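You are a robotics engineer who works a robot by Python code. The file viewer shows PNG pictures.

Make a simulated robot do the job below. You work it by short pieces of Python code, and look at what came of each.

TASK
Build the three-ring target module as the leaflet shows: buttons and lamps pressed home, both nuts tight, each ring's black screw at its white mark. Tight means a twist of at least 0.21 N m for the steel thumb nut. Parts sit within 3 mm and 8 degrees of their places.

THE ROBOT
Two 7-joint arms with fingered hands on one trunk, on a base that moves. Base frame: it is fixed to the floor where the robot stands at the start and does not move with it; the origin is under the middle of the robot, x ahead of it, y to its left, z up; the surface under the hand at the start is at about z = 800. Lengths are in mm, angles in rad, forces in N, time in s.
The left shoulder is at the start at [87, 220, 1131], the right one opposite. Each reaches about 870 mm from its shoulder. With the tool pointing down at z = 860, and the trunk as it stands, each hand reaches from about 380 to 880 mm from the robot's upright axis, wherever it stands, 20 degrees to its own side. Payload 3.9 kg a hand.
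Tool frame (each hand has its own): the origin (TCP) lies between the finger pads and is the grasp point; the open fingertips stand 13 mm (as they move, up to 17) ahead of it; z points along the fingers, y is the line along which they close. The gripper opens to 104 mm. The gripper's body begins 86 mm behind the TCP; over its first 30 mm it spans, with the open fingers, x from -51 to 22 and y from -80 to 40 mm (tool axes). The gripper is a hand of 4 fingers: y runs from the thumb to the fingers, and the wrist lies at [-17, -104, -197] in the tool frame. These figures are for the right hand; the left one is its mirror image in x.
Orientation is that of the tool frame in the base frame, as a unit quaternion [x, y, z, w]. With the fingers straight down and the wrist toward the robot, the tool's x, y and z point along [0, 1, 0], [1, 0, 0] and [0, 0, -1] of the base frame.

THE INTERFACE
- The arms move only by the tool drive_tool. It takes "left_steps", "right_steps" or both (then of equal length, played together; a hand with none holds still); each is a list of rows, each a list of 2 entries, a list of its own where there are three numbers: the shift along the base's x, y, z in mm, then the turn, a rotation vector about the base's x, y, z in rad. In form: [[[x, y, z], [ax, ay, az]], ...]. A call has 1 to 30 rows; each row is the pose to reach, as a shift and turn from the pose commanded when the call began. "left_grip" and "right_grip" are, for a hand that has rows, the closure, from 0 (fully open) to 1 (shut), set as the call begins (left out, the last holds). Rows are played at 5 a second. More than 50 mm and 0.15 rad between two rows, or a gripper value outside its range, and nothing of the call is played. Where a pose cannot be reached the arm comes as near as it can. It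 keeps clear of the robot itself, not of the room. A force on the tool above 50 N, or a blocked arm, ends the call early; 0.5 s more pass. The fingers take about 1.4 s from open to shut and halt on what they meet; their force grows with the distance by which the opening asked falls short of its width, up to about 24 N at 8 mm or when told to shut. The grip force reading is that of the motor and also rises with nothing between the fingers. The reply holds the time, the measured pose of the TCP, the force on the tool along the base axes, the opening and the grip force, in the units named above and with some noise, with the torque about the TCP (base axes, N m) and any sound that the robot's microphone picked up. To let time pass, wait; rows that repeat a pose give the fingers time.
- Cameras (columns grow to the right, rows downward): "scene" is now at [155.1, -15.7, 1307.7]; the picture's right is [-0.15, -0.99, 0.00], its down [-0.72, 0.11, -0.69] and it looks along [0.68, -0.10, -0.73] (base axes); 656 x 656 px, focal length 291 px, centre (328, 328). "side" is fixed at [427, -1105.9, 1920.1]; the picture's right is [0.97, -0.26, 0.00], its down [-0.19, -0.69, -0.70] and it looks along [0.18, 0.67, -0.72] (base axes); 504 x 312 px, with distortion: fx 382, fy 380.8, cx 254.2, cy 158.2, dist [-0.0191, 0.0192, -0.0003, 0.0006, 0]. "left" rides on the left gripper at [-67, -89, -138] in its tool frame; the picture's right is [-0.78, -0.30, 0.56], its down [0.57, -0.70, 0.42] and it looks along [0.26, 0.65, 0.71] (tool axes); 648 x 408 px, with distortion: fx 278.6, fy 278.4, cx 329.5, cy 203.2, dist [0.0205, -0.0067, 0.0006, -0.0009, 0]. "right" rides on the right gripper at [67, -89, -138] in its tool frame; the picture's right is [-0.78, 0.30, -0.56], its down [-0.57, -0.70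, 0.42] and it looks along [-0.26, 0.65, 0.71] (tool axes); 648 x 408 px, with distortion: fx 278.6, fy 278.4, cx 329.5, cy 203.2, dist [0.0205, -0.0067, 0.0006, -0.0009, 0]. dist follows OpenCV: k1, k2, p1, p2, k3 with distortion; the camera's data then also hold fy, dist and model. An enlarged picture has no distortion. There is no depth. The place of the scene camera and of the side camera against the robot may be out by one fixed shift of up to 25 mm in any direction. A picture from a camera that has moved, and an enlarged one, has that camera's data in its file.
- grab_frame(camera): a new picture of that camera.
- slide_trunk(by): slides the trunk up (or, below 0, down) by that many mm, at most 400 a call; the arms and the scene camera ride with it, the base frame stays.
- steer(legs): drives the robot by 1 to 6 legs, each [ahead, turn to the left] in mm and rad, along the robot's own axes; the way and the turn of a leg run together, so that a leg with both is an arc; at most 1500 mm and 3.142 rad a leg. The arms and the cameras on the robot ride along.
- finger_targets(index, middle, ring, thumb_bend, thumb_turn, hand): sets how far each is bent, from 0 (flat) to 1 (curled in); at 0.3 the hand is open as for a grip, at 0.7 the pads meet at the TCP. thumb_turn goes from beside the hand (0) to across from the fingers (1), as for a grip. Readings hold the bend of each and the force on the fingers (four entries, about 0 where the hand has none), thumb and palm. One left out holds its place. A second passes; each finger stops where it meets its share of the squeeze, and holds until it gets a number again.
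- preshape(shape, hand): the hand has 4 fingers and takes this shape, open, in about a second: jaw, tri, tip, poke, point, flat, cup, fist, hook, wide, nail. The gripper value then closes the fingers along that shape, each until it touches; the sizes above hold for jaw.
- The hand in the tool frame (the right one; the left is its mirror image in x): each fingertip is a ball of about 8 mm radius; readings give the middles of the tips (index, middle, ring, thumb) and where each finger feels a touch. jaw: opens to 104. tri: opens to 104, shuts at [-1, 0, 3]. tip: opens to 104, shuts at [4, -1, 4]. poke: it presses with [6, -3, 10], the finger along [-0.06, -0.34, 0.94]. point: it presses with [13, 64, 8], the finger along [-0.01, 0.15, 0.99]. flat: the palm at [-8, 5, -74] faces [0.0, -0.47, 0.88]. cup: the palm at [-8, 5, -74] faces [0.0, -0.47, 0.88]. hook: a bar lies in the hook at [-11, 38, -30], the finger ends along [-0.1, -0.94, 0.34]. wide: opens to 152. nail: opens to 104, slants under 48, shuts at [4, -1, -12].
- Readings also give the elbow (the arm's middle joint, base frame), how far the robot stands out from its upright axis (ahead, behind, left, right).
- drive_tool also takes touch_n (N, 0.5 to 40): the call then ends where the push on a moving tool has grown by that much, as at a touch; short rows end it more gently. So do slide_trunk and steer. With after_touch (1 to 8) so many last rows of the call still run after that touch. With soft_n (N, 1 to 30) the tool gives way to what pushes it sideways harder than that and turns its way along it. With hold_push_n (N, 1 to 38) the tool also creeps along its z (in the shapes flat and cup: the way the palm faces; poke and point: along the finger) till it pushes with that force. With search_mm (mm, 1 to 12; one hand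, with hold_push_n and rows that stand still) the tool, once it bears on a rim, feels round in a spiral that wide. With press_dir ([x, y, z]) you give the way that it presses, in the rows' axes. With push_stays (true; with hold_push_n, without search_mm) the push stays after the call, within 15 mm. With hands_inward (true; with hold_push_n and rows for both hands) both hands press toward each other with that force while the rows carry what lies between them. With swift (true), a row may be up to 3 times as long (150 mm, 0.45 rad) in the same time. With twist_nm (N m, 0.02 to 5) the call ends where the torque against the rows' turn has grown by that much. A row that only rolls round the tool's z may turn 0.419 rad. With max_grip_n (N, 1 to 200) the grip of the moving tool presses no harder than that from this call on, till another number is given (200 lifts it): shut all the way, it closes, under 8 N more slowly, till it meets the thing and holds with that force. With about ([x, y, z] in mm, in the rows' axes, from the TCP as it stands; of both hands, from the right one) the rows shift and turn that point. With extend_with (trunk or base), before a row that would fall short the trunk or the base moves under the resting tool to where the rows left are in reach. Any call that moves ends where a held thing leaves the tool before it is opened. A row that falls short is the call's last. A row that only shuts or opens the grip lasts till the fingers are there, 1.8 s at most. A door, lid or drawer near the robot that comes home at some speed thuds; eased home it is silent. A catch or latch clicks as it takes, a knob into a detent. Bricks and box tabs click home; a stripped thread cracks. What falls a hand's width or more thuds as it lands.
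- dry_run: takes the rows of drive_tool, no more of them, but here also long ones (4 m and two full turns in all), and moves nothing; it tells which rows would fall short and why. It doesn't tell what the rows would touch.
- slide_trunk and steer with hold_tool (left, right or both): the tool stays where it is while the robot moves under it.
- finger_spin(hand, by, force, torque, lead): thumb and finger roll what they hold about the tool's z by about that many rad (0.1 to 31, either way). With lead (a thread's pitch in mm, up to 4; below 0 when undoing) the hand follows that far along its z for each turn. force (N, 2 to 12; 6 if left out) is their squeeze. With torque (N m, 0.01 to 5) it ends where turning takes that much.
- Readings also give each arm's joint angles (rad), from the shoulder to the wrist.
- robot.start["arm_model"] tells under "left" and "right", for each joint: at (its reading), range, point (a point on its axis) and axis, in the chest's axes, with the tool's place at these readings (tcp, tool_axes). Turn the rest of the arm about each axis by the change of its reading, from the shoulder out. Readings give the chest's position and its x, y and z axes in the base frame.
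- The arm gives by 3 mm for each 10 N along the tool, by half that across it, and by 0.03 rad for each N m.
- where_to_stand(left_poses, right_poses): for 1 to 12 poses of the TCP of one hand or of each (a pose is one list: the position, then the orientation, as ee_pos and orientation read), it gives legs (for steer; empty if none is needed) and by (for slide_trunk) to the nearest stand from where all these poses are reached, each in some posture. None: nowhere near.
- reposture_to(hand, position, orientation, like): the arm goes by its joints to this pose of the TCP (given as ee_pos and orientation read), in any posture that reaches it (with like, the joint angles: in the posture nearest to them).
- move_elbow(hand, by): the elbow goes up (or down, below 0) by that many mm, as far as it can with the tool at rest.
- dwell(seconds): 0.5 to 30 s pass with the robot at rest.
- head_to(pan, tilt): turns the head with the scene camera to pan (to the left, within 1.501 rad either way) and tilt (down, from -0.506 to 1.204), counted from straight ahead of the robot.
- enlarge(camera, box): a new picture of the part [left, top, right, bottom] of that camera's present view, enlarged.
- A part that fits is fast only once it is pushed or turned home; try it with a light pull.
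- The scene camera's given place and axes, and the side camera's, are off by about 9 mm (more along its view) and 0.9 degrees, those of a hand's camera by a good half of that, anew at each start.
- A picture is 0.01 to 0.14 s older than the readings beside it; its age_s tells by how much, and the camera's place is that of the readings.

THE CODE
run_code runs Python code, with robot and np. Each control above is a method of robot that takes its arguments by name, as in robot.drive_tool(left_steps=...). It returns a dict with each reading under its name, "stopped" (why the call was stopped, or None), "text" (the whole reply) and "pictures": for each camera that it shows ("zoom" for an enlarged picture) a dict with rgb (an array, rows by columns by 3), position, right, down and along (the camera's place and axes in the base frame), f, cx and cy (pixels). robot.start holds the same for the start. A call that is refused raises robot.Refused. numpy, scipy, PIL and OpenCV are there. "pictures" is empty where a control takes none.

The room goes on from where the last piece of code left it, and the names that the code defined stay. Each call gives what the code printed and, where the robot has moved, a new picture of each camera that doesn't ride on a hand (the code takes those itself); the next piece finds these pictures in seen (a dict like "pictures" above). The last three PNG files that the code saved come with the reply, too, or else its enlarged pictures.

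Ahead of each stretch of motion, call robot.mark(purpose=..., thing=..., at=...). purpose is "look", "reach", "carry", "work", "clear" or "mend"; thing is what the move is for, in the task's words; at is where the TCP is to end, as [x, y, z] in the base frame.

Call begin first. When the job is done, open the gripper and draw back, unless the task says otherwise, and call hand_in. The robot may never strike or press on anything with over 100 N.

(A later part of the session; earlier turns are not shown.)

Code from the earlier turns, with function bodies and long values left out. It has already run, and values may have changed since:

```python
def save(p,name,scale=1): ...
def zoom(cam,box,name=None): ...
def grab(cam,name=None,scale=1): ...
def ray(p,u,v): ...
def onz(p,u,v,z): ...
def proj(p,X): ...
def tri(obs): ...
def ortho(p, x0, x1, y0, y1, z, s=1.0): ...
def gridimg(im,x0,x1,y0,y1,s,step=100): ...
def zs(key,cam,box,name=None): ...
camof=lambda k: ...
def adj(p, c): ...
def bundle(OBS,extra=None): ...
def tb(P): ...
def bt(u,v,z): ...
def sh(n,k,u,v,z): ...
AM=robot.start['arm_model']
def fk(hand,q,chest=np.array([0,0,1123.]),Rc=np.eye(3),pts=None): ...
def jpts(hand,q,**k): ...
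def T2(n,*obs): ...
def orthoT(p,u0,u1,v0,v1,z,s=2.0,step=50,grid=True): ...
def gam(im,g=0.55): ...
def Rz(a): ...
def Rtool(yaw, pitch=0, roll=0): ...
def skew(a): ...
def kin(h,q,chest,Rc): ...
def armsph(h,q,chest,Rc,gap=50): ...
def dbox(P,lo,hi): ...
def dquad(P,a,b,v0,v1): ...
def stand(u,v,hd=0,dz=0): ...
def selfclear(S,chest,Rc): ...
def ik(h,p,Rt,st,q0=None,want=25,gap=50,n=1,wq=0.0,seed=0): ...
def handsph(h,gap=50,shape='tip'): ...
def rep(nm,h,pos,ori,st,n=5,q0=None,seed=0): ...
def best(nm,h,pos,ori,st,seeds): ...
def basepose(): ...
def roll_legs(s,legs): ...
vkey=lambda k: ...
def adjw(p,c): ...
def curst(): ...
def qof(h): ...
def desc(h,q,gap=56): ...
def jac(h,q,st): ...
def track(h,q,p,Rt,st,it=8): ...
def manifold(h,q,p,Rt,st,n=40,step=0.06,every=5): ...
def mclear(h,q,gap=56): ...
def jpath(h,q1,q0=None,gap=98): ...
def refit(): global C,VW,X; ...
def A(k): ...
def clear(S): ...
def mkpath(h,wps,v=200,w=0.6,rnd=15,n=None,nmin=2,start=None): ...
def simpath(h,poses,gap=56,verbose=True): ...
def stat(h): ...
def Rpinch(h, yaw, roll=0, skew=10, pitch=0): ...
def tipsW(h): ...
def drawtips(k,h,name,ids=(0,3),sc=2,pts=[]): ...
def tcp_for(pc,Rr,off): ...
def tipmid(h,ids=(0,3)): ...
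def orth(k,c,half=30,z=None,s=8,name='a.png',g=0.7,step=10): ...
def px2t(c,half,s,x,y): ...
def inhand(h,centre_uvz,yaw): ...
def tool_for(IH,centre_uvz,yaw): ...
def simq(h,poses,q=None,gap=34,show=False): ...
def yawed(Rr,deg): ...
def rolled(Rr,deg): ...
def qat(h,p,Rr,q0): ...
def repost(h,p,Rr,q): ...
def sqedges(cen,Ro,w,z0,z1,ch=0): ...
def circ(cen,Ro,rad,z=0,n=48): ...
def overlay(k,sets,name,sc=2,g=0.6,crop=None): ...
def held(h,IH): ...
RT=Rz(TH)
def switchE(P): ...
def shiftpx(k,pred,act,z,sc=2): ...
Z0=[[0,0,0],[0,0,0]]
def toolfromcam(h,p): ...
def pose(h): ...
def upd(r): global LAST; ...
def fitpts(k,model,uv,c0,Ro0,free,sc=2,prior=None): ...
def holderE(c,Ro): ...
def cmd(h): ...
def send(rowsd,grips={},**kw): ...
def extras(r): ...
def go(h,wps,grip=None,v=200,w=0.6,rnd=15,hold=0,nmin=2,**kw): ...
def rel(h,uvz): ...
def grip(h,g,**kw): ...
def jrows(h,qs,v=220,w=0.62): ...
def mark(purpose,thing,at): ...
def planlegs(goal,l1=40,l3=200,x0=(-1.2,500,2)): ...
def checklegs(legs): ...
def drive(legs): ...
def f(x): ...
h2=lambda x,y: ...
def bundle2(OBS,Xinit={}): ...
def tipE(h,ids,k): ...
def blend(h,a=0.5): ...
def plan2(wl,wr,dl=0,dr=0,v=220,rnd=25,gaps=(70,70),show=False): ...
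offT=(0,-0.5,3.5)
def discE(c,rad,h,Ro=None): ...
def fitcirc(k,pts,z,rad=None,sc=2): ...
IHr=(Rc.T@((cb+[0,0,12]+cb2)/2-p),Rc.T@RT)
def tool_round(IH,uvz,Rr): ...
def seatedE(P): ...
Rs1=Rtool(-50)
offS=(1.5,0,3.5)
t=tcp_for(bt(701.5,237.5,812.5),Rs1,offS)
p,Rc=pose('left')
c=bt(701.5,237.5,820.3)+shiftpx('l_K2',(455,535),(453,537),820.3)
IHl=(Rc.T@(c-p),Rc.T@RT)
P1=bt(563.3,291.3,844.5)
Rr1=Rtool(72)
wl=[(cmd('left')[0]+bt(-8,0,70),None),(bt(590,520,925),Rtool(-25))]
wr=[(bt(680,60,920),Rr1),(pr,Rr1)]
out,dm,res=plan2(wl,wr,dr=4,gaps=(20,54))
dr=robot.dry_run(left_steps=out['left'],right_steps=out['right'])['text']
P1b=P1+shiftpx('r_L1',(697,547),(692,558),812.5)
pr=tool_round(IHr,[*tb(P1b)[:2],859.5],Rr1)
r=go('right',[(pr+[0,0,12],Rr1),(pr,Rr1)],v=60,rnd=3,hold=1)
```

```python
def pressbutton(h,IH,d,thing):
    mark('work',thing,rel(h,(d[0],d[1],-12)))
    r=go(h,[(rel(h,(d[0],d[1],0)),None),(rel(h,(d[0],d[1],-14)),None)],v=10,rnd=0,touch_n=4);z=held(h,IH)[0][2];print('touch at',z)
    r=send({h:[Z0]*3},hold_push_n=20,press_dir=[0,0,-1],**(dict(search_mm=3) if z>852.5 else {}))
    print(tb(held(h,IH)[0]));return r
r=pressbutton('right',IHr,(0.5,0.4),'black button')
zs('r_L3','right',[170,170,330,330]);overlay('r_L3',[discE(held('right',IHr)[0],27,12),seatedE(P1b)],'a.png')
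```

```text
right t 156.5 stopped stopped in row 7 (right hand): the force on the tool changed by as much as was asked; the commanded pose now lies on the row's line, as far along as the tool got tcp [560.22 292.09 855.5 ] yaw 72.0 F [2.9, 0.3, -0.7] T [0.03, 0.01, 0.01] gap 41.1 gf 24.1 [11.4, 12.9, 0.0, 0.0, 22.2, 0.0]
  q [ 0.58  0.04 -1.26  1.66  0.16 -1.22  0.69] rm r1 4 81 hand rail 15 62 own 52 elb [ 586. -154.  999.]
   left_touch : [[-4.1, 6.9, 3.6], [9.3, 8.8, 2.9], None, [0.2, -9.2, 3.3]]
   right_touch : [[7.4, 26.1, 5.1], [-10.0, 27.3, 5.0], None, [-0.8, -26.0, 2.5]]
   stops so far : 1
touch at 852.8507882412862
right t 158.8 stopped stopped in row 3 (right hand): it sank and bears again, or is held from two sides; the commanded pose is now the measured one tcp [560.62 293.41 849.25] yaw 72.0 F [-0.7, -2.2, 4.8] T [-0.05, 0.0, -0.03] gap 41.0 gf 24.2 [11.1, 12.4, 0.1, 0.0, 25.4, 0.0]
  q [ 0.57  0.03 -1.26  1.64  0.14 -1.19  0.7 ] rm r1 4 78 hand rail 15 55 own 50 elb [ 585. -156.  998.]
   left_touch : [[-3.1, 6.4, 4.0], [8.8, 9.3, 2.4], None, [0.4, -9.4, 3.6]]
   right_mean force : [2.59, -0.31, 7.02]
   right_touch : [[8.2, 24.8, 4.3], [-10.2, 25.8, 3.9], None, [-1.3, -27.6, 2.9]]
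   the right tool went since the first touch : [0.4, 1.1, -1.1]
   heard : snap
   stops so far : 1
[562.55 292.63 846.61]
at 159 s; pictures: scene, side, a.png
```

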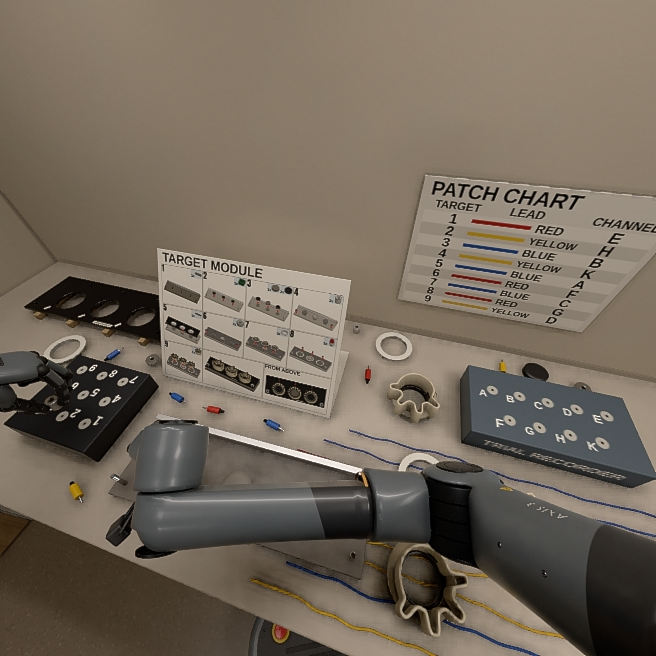

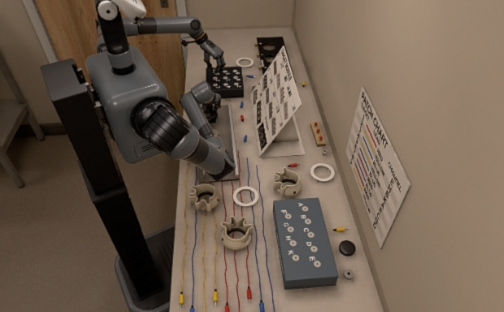

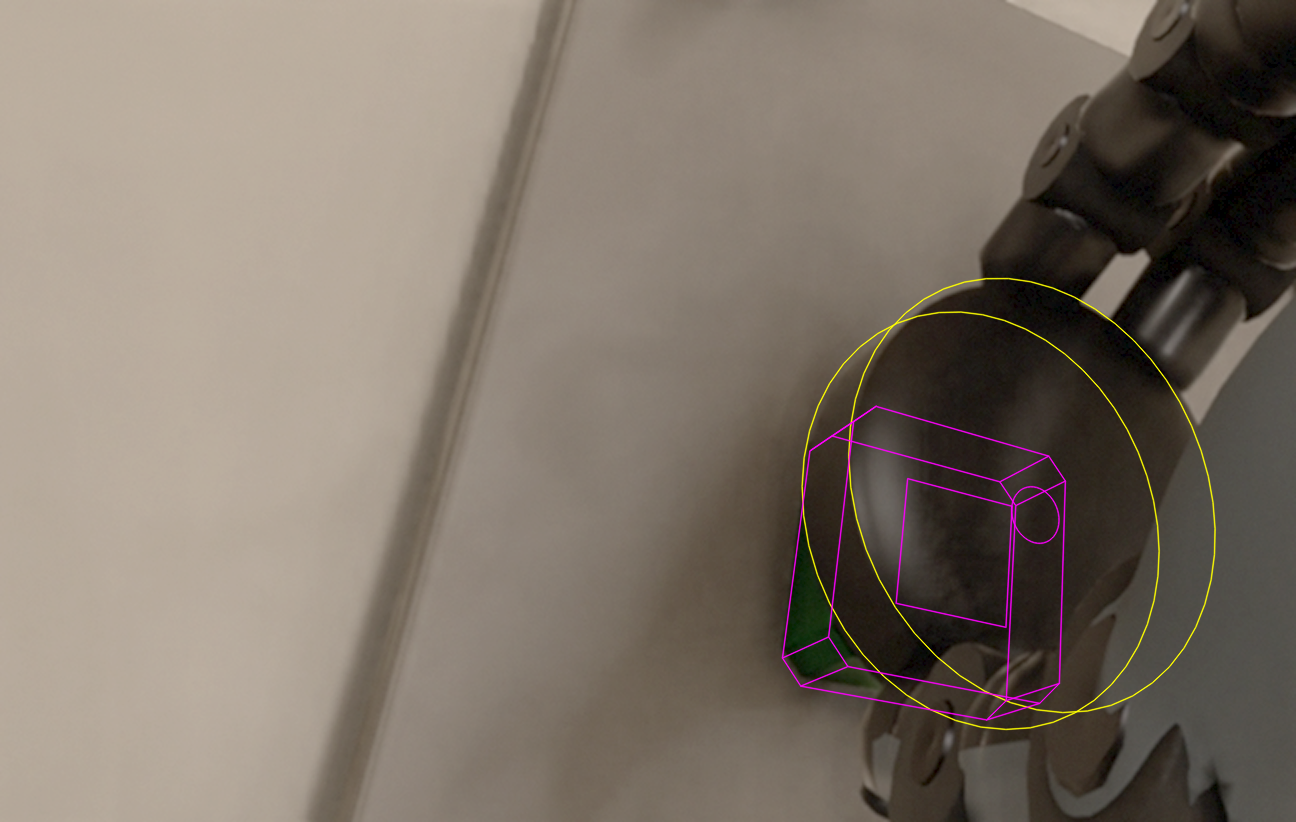

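```python
mark('clear','black button',rel('right',(0,0,40)))
r=grip('right',0.33)
p,_=cmd('right');Rb2=Rtool(55)
wps=[(p+[0,0,45],None),(bt(720,20,925),Rtool(62)),(bt(970,-390,935),Rb2),(tcp_for(bt(982,-403,845),Rb2,offT),Rb2)]
rows,ps=mkpath('right',wps,v=230,rnd=25,start=cmd('right'));o=simq('right',ps,gap=70);print(len(rows),o,desc('right',qat('right',wps[-1][0]-[0,0,35],Rb2,o['q']),70))
dr=robot.dry_run(right_steps=rows)['text'];print(dr)
if o['clear']>15 and dr.startswith('every'):
    mark('reach','black button',bt(982,-403,814))
    r=go('right',wps,v=230,rnd=25,hold=1)
    zs('r_M1','right',[150,150,390,390]);overlay('r_M1',[discE(bt(982,-403,812),27,12),tipE('right',(0,1,3),'r_M1')],'a.png')
```

```text
right t 160.7 stopped None tcp [560.74 293.89 849.07] yaw 71.9 F [0.2, -0.6, -0.3] T [0.03, -0.02, -0.03] gap 69.5 gf 0.0 [0.0, 0.1, 0.1, 0.0, 0.0, 0.0]
  q [ 0.57  0.03 -1.26  1.64  0.14 -1.19  0.7 ] rm r1 4 78 hand rail 15 56 own 50 elb [ 584. -155.  997.]
  off cmd [ 0.11  0.49 -0.18] [ 0.05 -0.05 -0.08]
   left_touch : [[-4.2, 7.1, 4.0], [8.7, 9.4, 3.3], None, [1.2, -8.5, 3.4]]
   stops so far : 1
23 {'q': array([ 0.07,  1.15, -0.05,  1.26,  1.68, -1.04, -0.96]), 'emax': np.float64(0.0), 'clear': 21, 'own': 52, 'dq': np.float64(0.16)} tcp [ 982. -403.  814.] arm wall 15 65 hand rec 9 21 own 241 elb [ 599. -462. 1106.]
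every row is in reach
right fingertips at the last pose, as now bent (base frame): [[932.0, -509.0, 843.0], [948.0, -524.0, 843.0], [927.0, -573.0, 902.0], [880.0, -579.0, 844.0]]
right t 165.8 stopped None tcp [ 985.79 -403.11  846.27] yaw 55.0 F [0.5, 0.4, 1.2] T [-0.06, 0.01, -0.01] gap 68.8 gf 0.0 [0.0, 0.0, 0.1, 0.1, 0.0, 0.0]
  q [ 0.09  1.14 -0.05  1.23  1.67 -1.05 -0.97] ] arm wall 15 61 hand wall 15 17 own 246 elb [ 596. -471. 1118.]
  off cmd [ 3.5  -0.52 -2.23] [ 0.11  0.14 -0.04]
   left_touch : [[-4.0, 6.8, 3.6], [9.6, 8.9, 3.3], None, [0.5, -8.9, 2.6]]
   stops so far : 1
at 166 s; pictures: scene, side, a.png
```

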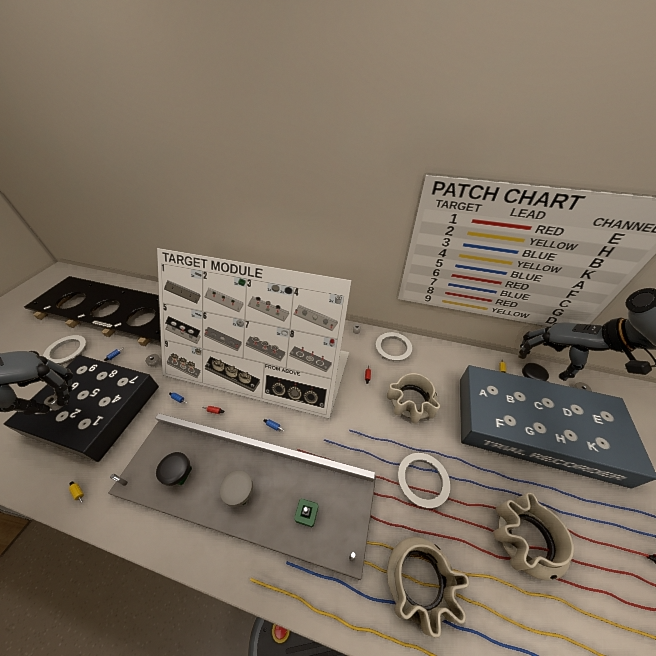

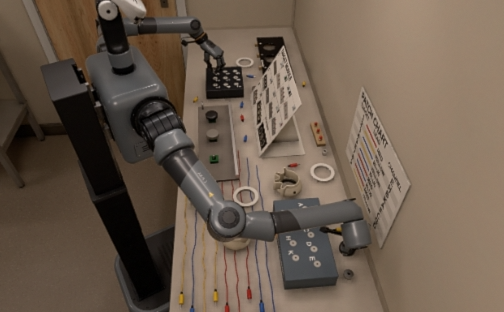

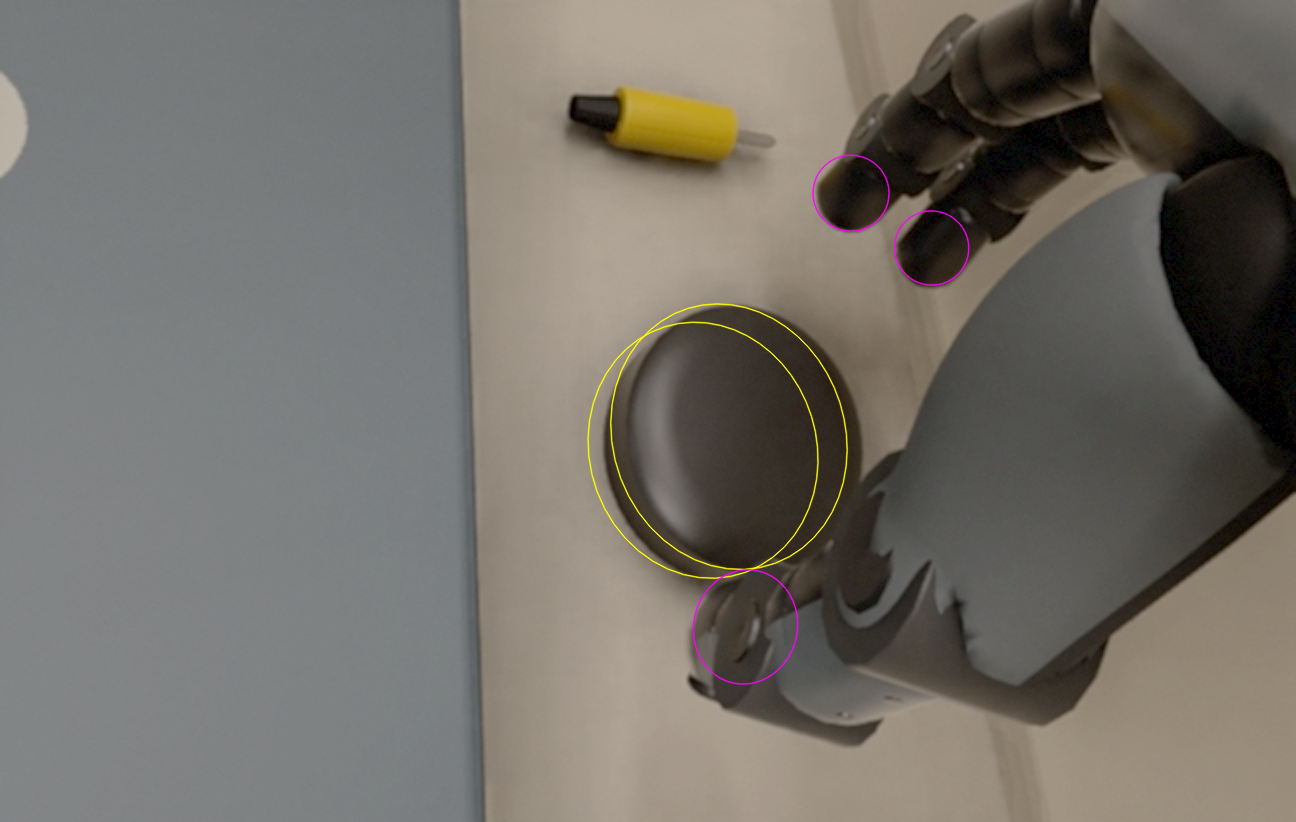

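```python
Pb2=bt(982,-403,812)+shiftpx('r_M1',(729,436),(744,438),812);print(tb(Pb2))
blend('right',0.8);t=tcp_for([*Pb2[:2],809.8],Rb2,offT)
r=go('right',[(t+[0,0,20],Rb2),(t,Rb2)],v=25,rnd=3,touch_n=3);print(tb(tipsW('right')))
if tipmid('right',(0,1,3))[2]<812.5:
    r=grip('right',1.0,max_grip_n=200);print(r['right_fingertips'])
zs('r_M2','right',[190,150,370,330]);overlay('r_M2',[discE(held('right',IHr)[0],27,12),tipE('right',(0,1,3),'r_M2')],'a.png');print(tb(held('right',IHr)[0]))
```

```text
[ 985.36 -403.72  812.  ]
right t 167.9 stopped None tcp [ 983.36 -402.28  813.8 ] yaw 54.9 F [0.0, -0.8, 0.5] T [-0.02, 0.01, -0.03] gap 68.8 gf 0.1 [0.0, 0.0, 0.0, 0.2, 0.0, 0.1]
  q [ 0.13  1.09 -0.1   1.15  1.67 -1.02 -1.03] ] arm wall 15 63 hand wall 15 19 own 240 elb [ 601. -460. 1107.]
  off cmd [-2.29  1.03  0.5 ] [ 0.08  0.01 -0.11]
   left_touch : [[-4.4, 7.4, 3.8], [8.5, 9.0, 3.2], None, [1.0, -8.9, 2.9]]
   stops so far : 1
[[ 998.46 -361.67  809.55]
 [1016.52 -373.88  810.12]
 [1003.88 -426.05  867.96]
 [ 957.72 -438.4   810.26]]
right t 169.2 stopped None tcp [ 982.97 -402.59  813.85] yaw 54.9 F [0.2, 0.2, -0.1] T [0.0, 0.02, -0.02] gap 47.7 gf 23.6 [4.8, 5.0, 0.1, 0.1, 9.7, 0.0]
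  q [ 0.13  1.09 -0.1   1.16  1.67 -1.02 -1.03] ] arm wall 15 63 hand wall 15 19 own 240 elb [ 601. -461. 1107.]
  off cmd [-2.68  0.71  0.55] [ 0.01  0.03 -0.1 ]
   left_touch : [[-3.6, 6.5, 3.6], [8.7, 9.0, 3.5], None, [3.1, -9.3, 2.6]]
   right_touch : [[7.3, 25.0, 3.8], [-8.5, 25.3, 3.9], None, [-0.3, -26.9, 3.6]]
   stops so far : 1
[[9.8, 31.2, 3.8], [-9.5, 29.5, 3.5], [-29.9, -7.7, -54.7], [0.9, -32.8, 2.4]]
[ 984.55 -403.91  811.19]
at 169 s; pictures: scene, side, a.png
```

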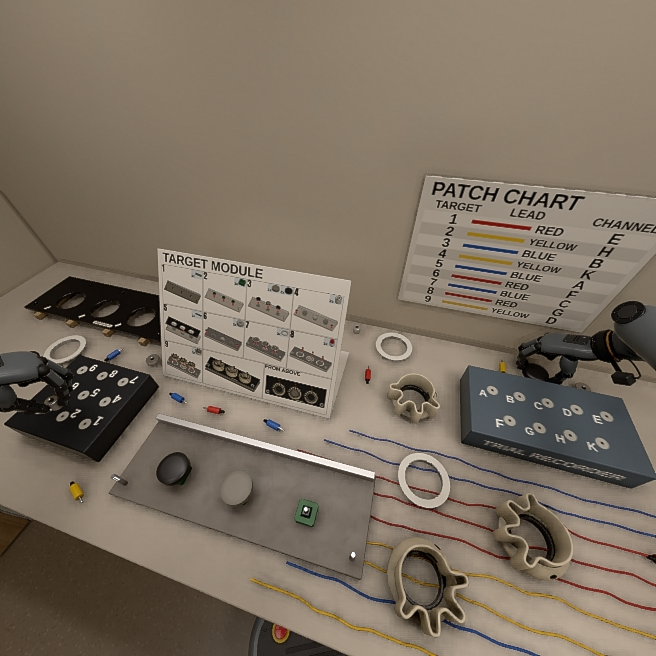

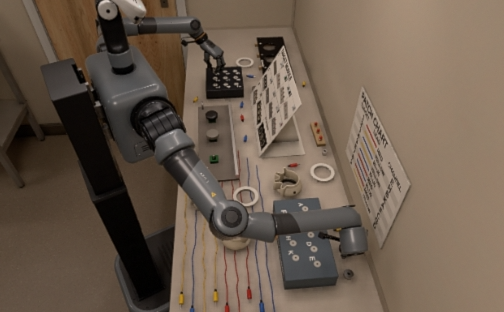

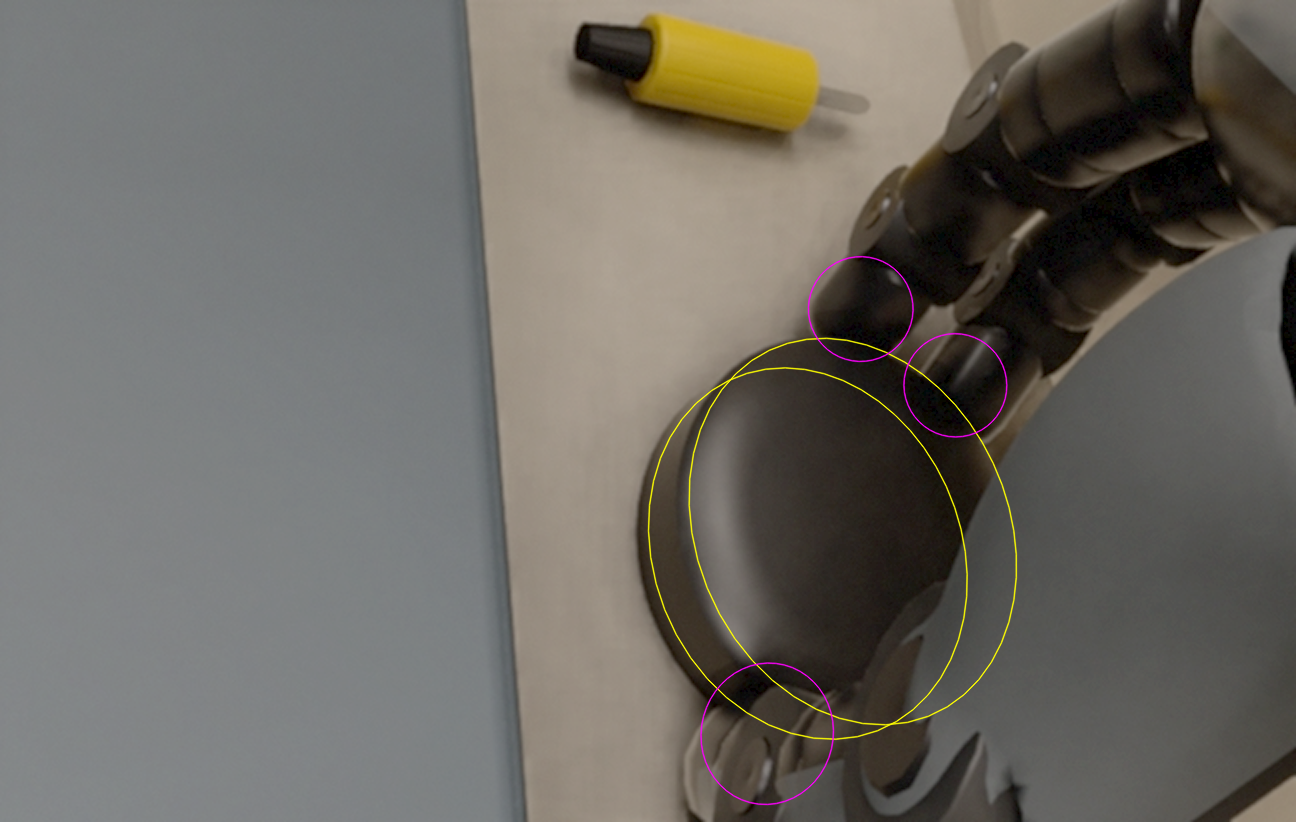

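```python
P3=bt(563.3,41,844.5);Rr3=Rtool(98);pr=tool_round(IHr,(563.3,41,875),Rr3);p,_=cmd('right')
wps=[(p+[0,0,100],None),(bt(790,-90,915),Rtool(85)),(bt(625,35,888),Rr3),(pr,Rr3)]
rows,ps=mkpath('right',wps,v=220,rnd=25,start=cmd('right'));o=simq('right',ps,gap=54);print(len(rows),o)
dr=robot.dry_run(right_steps=rows)['text'];print(dr)
if o['clear']>15 and dr.startswith('every'):
    mark('carry','black button',bt(563,41,850))
    r=go('right',wps,v=220,rnd=25,hold=1);print(r['right_fingertips'])
    zs('r_N1','right',[160,165,340,345]);overlay('r_N1',[discE(held('right',IHr)[0],27,12),seatedE(P3)],'a.png');print(tb(held('right',IHr)[0]))
```

```text
19 {'q': array([ 0.13,  0.81, -1.03,  2.5 ,  0.5 , -1.15,  0.02]), 'emax': np.float64(0.0), 'clear': 18, 'own': 37, 'dq': np.float64(0.15)}
every row is in reach
right fingertips at the last pose, as now bent (base frame): [[549.0, -13.0, 874.0], [570.0, -14.0, 874.0], [589.0, -52.0, 933.0], [558.0, -77.0, 875.0]]
right t 173.5 stopped None tcp [558.06  42.95 878.65] yaw 97.5 F [-0.3, 1.0, 0.0] T [-0.01, 0.0, -0.02] gap 42.5 gf 23.8 [11.8, 11.1, 0.0, 0.0, 22.4, 0.0]
  q [ 0.13  0.81 -1.03  2.51  0.49 -1.15  0.04] rm r2 5 107 hand rail 10 84 own 35 elb [ 570. -407. 1023.]
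  off cmd [-3.18  2.07  1.  ] [ 0.2   0.13 -0.53]
   left_touch : [[-3.4, 6.8, 4.2], [9.3, 9.0, 3.0], None, [1.6, -8.4, 3.1]]
   right_touch : [[8.1, 26.2, 3.5], [-8.7, 26.3, 4.6], None, [0.4, -26.8, 3.0]]
   stops so far : 1
[[9.8, 31.2, 3.8], [-9.5, 29.5, 3.5], [-29.7, -4.9, -64.0], [1.5, -31.6, 2.5]]
[560.11  43.05 875.99]
at 174 s; pictures: scene, side, a.png
```

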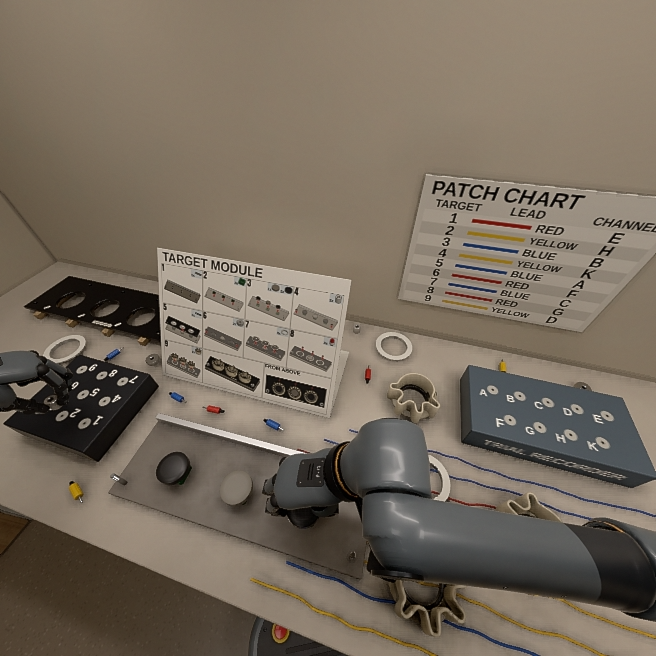

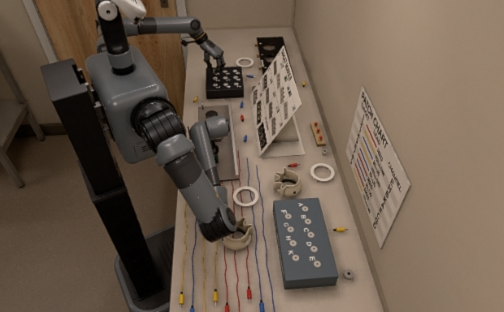

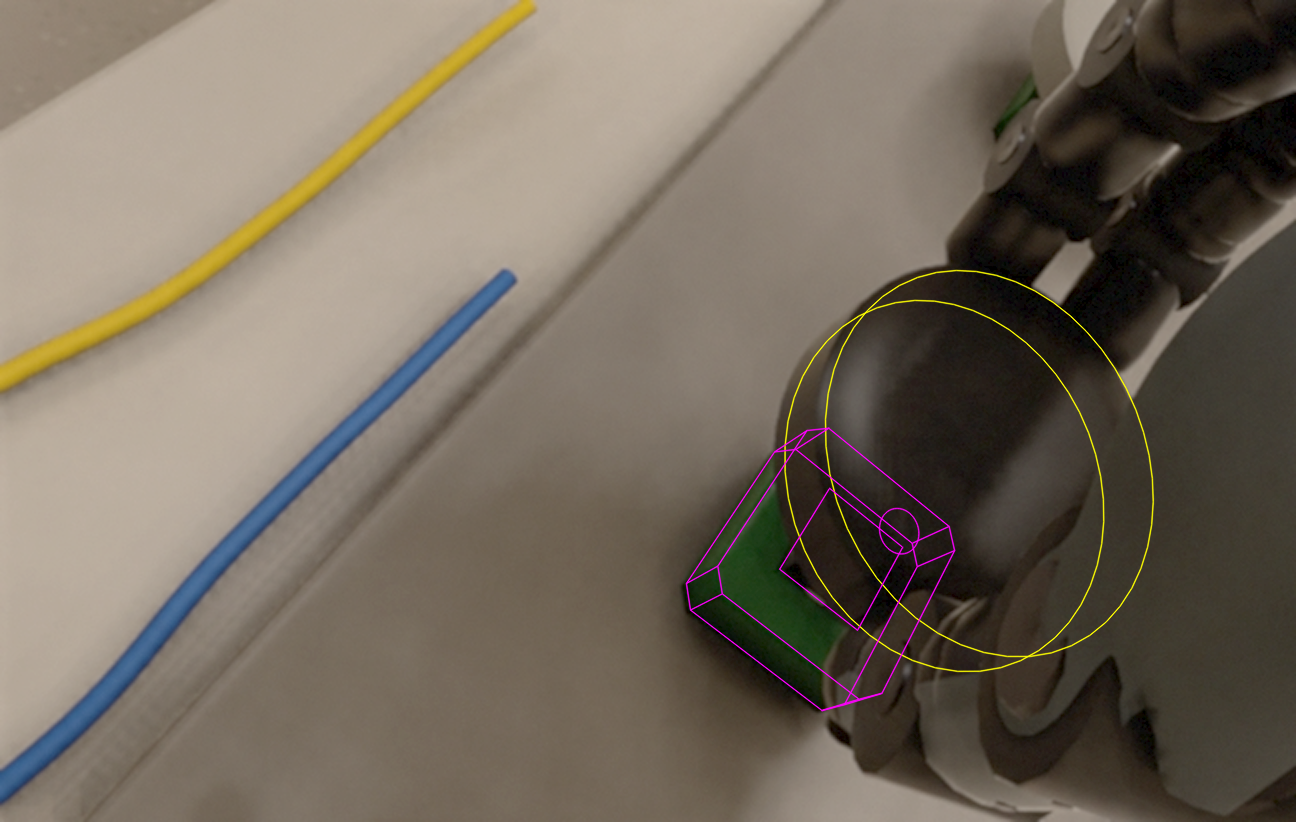

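```python
p,Rc=pose('right');c=held('right',IHr)[0];c=c+shiftpx('r_N1',(786,450),(777,447),c[2]-12);IHr=(Rc.T@(c-p),Rc.T@RT);print(IHr[0])
blend('right',0.5);pr=tool_round(IHr,[563.3,41,859.5],Rr3)
r=go('right',[(pr+[0,0,6],Rr3),(pr,Rr3)],v=40,rnd=3,hold=1)
zs('r_N2','right',[170,170,330,330]);overlay('r_N2',[discE(held('right',IHr)[0],27,12),seatedE(P3)],'a.png');print(tb(held('right',IHr)[0]))
```

```text
[-0.75 -0.49  2.65]
right t 174.8 stopped None tcp [562.37  42.14 861.32] yaw 97.7 F [-0.2, 0.1, -0.6] T [0.02, -0.05, 0.01] gap 42.3 gf 23.5 [12.6, 11.9, 0.0, 0.0, 23.9, 0.0]
  q [ 0.12  0.81 -1.04  2.46  0.48 -1.1   0.01] rm r2 5 101 hand rail 17 67 own 37 elb [ 567. -408. 1023.]
  off cmd [-0.12  0.77 -0.83] [ 0.16  0.11 -0.31]
   left_touch : [[-3.7, 7.7, 3.4], [8.9, 9.0, 3.3], None, [0.8, -8.3, 2.7]]
   right_touch : [[8.5, 25.9, 3.7], [-9.1, 26.6, 4.7], None, [-0.8, -26.6, 3.5]]
   stops so far : 1
[563.17  41.77 858.66]
at 175 s; pictures: scene, side, a.png
```

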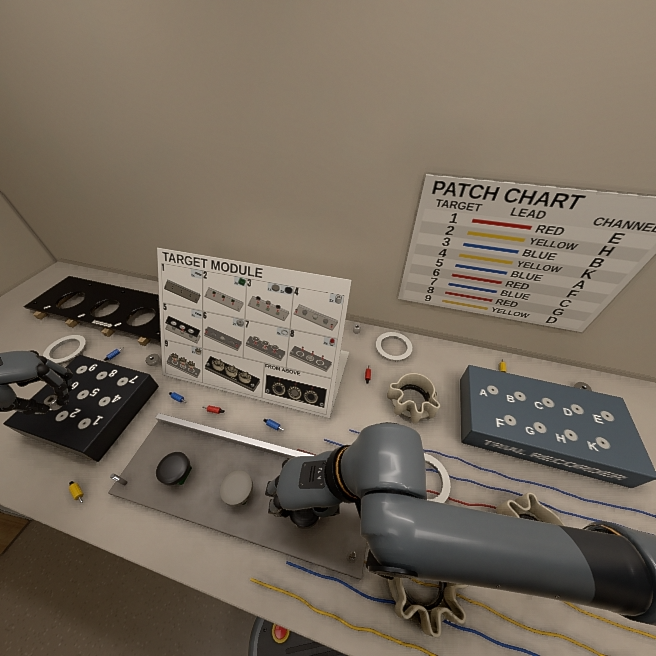

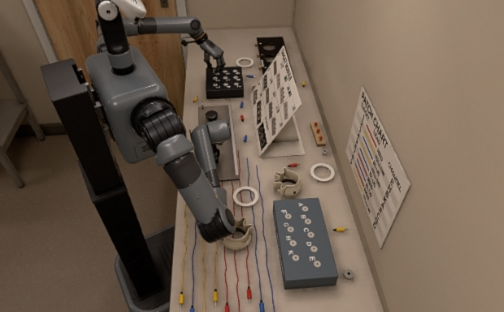

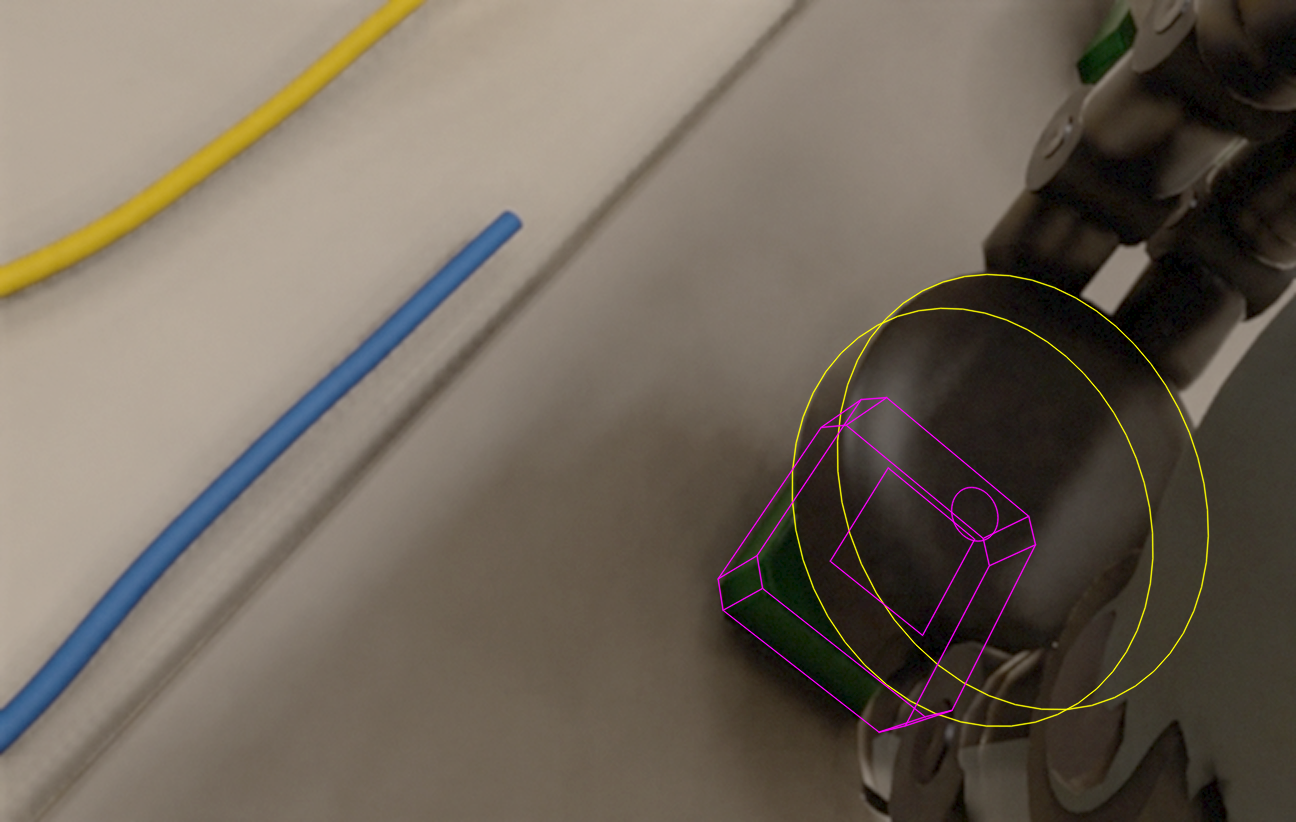

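```python
r=pressbutton('right',IHr,(0.3,-1.0),'black button')
```

```text
right t 176.6 stopped stopped in row 7 (right hand): the force on the tool changed by as much as was asked; the commanded pose now lies on the row's line, as far along as the tool got tcp [560.6   39.46 858.43] yaw 97.6 F [1.2, 1.1, 0.8] T [0.0, -0.01, 0.01] gap 42.0 gf 23.7 [12.7, 11.3, 0.0, 0.1, 23.0, 0.0]
  q [ 0.11  0.81 -1.05  2.46  0.47 -1.09  0.01] rm r2 5 100 hand rail 17 66 own 36 elb [ 565. -411. 1023.]
   left_touch : [[-3.8, 7.2, 4.1], [9.5, 9.2, 3.0], None, [0.4, -8.9, 3.0]]
   right_touch : [[8.0, 26.6, 4.1], [-8.5, 26.4, 5.1], None, [-1.1, -27.8, 3.6]]
   stops so far : 1
touch at 855.7761297573845
right t 181.7 stopped stopped in row 3 (right hand): it sank and bears again, or is held from two sides; the commanded pose is now the measured one tcp [562.22  42.37 849.94] yaw 97.6 F [-1.1, -0.5, 4.0] T [0.04, 0.0, 0.03] gap 42.3 gf 24.0 [12.8, 11.7, 0.0, 0.1, 24.3, 0.1]
  q [ 0.13  0.79 -1.07  2.42  0.46 -1.1   0.01] rm r2 5 94 hand rail 17 56 own 38 elb [ 567. -403. 1018.]
   left_touch : [[-4.0, 7.2, 4.1], [8.2, 9.1, 2.8], None, [0.9, -9.3, 3.2]]
   right_mean force : [-0.06, -0.4, 5.13]
   right_touch : [[9.7, 25.3, 3.2], [-9.0, 24.4, 3.6], None, [-1.0, -26.6, 3.4]]
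   the right tool went since the first touch : [2.7, 2.1, -8.7]
   heard : snap
   stops so far : 1
[563.04  41.94 847.3 ]
at 182 s; pictures: scene, side
```

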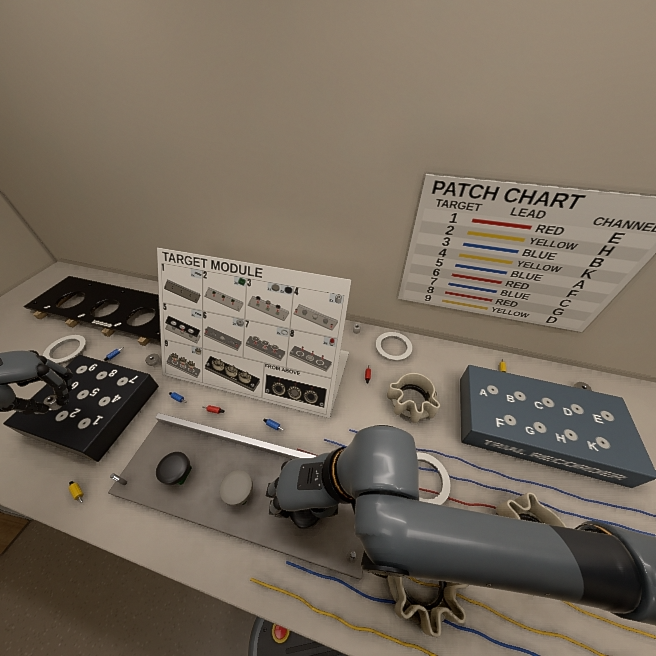

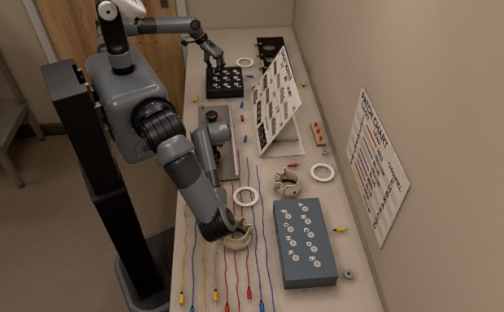

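```python
import time
p=grab('scene','a.png',2);p=grab('side','b.png',2)
import os;print([f for f in os.listdir('.') if f.endswith('.png')])
```

```text
['a.png', 'c.png', 'b.png']
at 182 s; pictures: a.png, b.png
```

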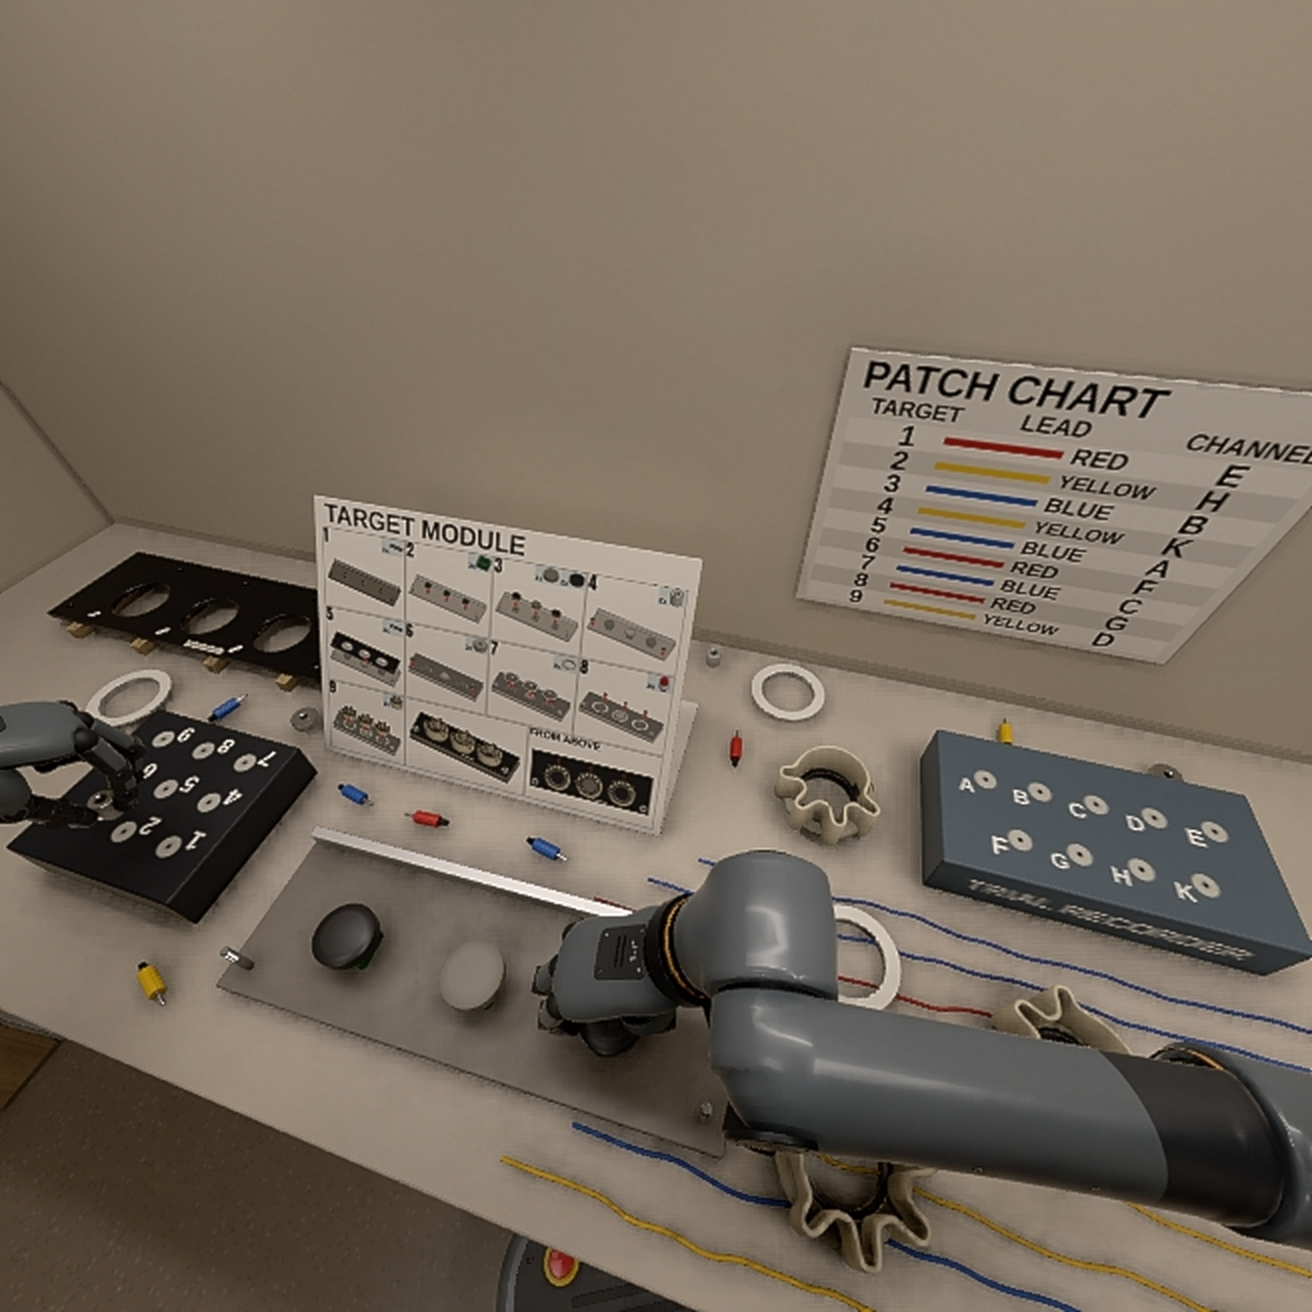

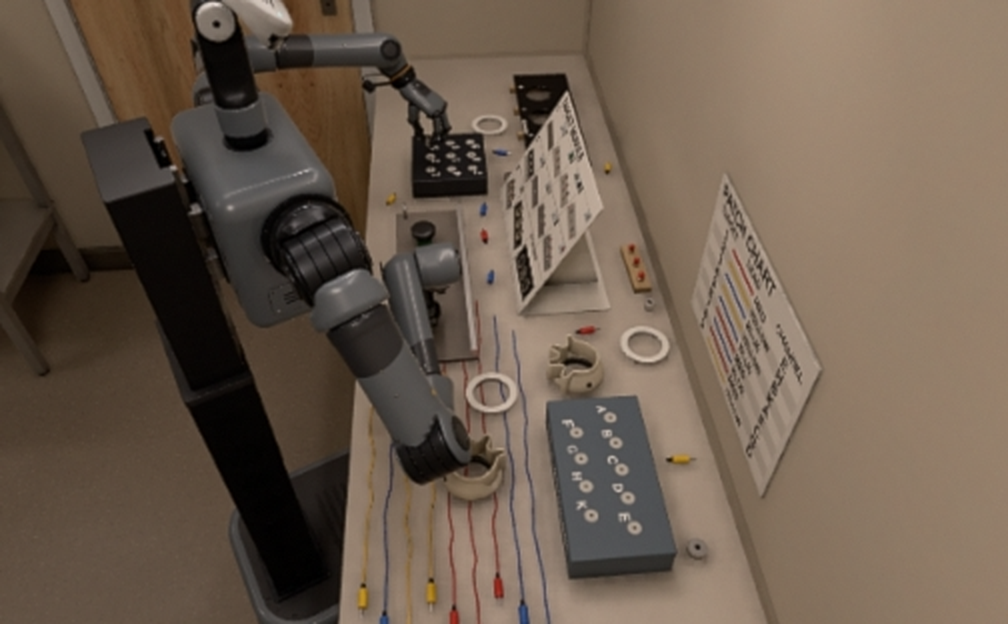

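```python
q=qof('right');print(q, AM['right']['range'])
sp2=np.array([1013.7,42.6,820])
offSr=np.array([-1.5,0,3.5])
for yaw in (60,75,90,105):
  for roll in (0,-10,-15,-22):
    Rr=Rtool(yaw,0,roll);p=tcp_for(bt(sp2[0],sp2[1],813),Rr,offSr)
    qq=qat('right',p,Rr,q);print(yaw,roll,qq,desc('right',qq,45))
print()
ql=qof('left')
for yaw in (-70,-55,-40,-25,0):
    Rr=Rtool(yaw);p=tool_round(IHl,(521,379,876),Rr);qq=qat('left',p,Rr,ql);print(yaw,qq,desc('left',qq,30))
    p=tool_round(IHl,(521,379,832),Rr);qq=qat('left',p,Rr,ql);print(yaw,qq,desc('left',qq,30))
print(IHl)
```

```text
[ 0.13  0.79 -1.07  2.42  0.46 -1.1   0.01] [[-1.15192, 2.96706], [-0.40143, 2.56563], [-2.56563, 2.56563], [0.03491, 2.51327], [-2.86234, 2.86234], [-2.00713, 2.00713], [-3.00197, 3.00197]]
60 0 [ 0.8   0.62 -0.85  1.12  1.12 -0.77 -0.18] tcp [1012.   43.  816.] arm leaf 12 22 hand wall 15 -9 own 175 elb [ 705. -269. 1089.]
60 -10 [ 0.73  0.6  -0.85  1.22  0.79 -0.77 -0.02] tcp [1012.   44.  816.] arm leaf 12 4 hand wall 15 -1 own 169 elb [ 692. -276. 1072.]
60 -15 [ 0.69  0.58 -0.84  1.25  0.63 -0.78  0.03] tcp [1012.   44.  816.] arm leaf 12 -2 hand wall 15 3 own 165 elb [ 685. -276. 1062.]
60 -22 [ 0.65  0.55 -0.83  1.28  0.41 -0.79  0.1 ] tcp [1011.   44.  816.] arm leaf 12 -10 hand wall 15 9 own 157 elb [ 675. -273. 1050.]
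75 0 [ 0.89  0.58 -0.83  0.95  1.42 -0.87 -0.66] tcp [1012.   43.  816.] arm wall 14 10 hand wall 15 -5 own 174 elb [ 715. -247. 1104.]
75 -10 [ 0.79  0.63 -0.86  1.16  1.14 -0.76 -0.47] tcp [1012.   43.  816.] arm leaf 12 18 hand wall 15 3 own 177 elb [ 704. -274. 1088.]
75 -15 [ 0.75  0.64 -0.87  1.23  0.97 -0.72 -0.39] tcp [1011.   43.  816.] arm leaf 12 13 hand wall 15 8 own 175 elb [ 697. -282. 1080.]
75 -22 [ 0.68  0.63 -0.86  1.3   0.74 -0.69 -0.29] tcp [1011.   43.  816.] arm leaf 12 9 hand wall 15 15 own 171 elb [ 686. -289. 1065.]
90 0 [ 1.04  0.44 -0.79  0.57  1.62 -1.04 -1.16] tcp [1012.   43.  817.] arm wall 14 -16 hand wall 0 -7 own 165 elb [ 722. -192. 1129.]
90 -10 [ 0.87  0.61 -0.85  1.01  1.45 -0.85 -0.95] tcp [1012.   43.  816.] arm wall 14 17 hand wall 15 10 own 177 elb [ 714. -257. 1103.]
90 -15 [ 0.81  0.65 -0.86  1.13  1.33 -0.77 -0.88] tcp [1011.   43.  816.] arm leaf 12 27 hand wall 15 14 own 179 elb [ 708. -274. 1095.]
90 -22 [ 0.74  0.68 -0.88  1.25  1.15 -0.67 -0.78] tcp [1011.   43.  816.] arm leaf 12 24 hand wall 15 21 own 181 elb [ 699. -292. 1085.]
ik err 150.72951652184932
105 0 [ 1.11  0.36 -0.73  0.37  1.62 -1.23 -1.49] tcp [989.  31. 812.] arm wall 14 -18 hand wall 0 2 own 159 elb [ 720. -162. 1141.]
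105 -10 [ 0.99  0.51 -0.82  0.72  1.65 -1.04 -1.41] tcp [1012.   42.  816.] arm wall 14 -9 hand wall 0 2 own 170 elb [ 722. -215. 1121.]
105 -15 [ 0.91  0.59 -0.85  0.92  1.61 -0.93 -1.35] tcp [1011.   42.  816.] arm wall 14 7 hand wall 0 13 own 177 elb [ 718. -247. 1110.]
105 -22 [ 0.82  0.67 -0.87  1.11  1.53 -0.79 -1.3 ] tcp [1011.   42.  816.] arm wall 14 29 hand wall 17 26 own 183 elb [ 711. -278. 1100.]

-70 [-0.03  1.45 -0.3   2.02  1.97 -1.13 -1.38] tcp [519. 377. 871.] arm box 15 127 hand box 10 56 own 267 elb [ 174.  427. 1192.]
-70 [ 0.    1.35 -0.4   1.94  1.88 -1.11 -1.41] tcp [519. 377. 827.] arm box 15 84 hand box 9 37 own 262 elb [ 180.  423. 1162.]
-55 [-0.19  1.52 -0.21  2.09  1.95 -0.91 -1.17] tcp [519. 377. 871.] arm box 15 131 hand box 10 61 own 270 elb [ 156.  423. 1213.]
-55 [-0.12  1.42 -0.34  2.02  1.85 -0.9  -1.2 ] tcp [519. 377. 827.] arm box 15 89 hand box 9 47 own 266 elb [ 161.  420. 1180.]
-40 [-0.34  1.62 -0.14  2.18  1.88 -0.66 -0.9 ] tcp [520. 376. 871.] arm box 15 136 hand box 17 67 own 265 elb [ 146.  419. 1241.]
-40 [-0.22  1.5  -0.34  2.11  1.76 -0.65 -0.92] tcp [520. 376. 827.] arm box 15 96 hand box 17 46 own 267 elb [ 149.  419. 1203.]
-25 [-0.41  1.81 -0.22  2.28  1.68 -0.31 -0.46] tcp [520. 376. 871.] arm box 15 143 hand box 17 63 own 234 elb [ 161.  419. 1292.]
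-25 [-0.25  1.62 -0.45  2.2   1.47 -0.37 -0.42] tcp [520. 376. 827.] arm box 15 105 hand box 17 41 own 233 elb [ 151.  421. 1235.]
0 [-0.83  2.4   0.13  2.27  2.86  0.26 -0.89] tcp [522. 376. 871.] arm box 15 155 hand box 15 60 own 192 elb [ 287.  395. 1392.]
0 [-0.09  1.72 -0.88  2.16 -0.1  -0.21  1.4 ] tcp [522. 376. 827.] arm box 15 120 hand box 15 32 own 194 elb [ 161.  425. 1256.]
(array([ 2.71, -0.69, -4.91]), array([[ 0.77,  0.64, -0.  ],
       [ 0.64, -0.77,  0.  ],
       [-0.  , -0.  , -1.  ]]))
at 182 s; pictures: none, as the robot has not moved
```

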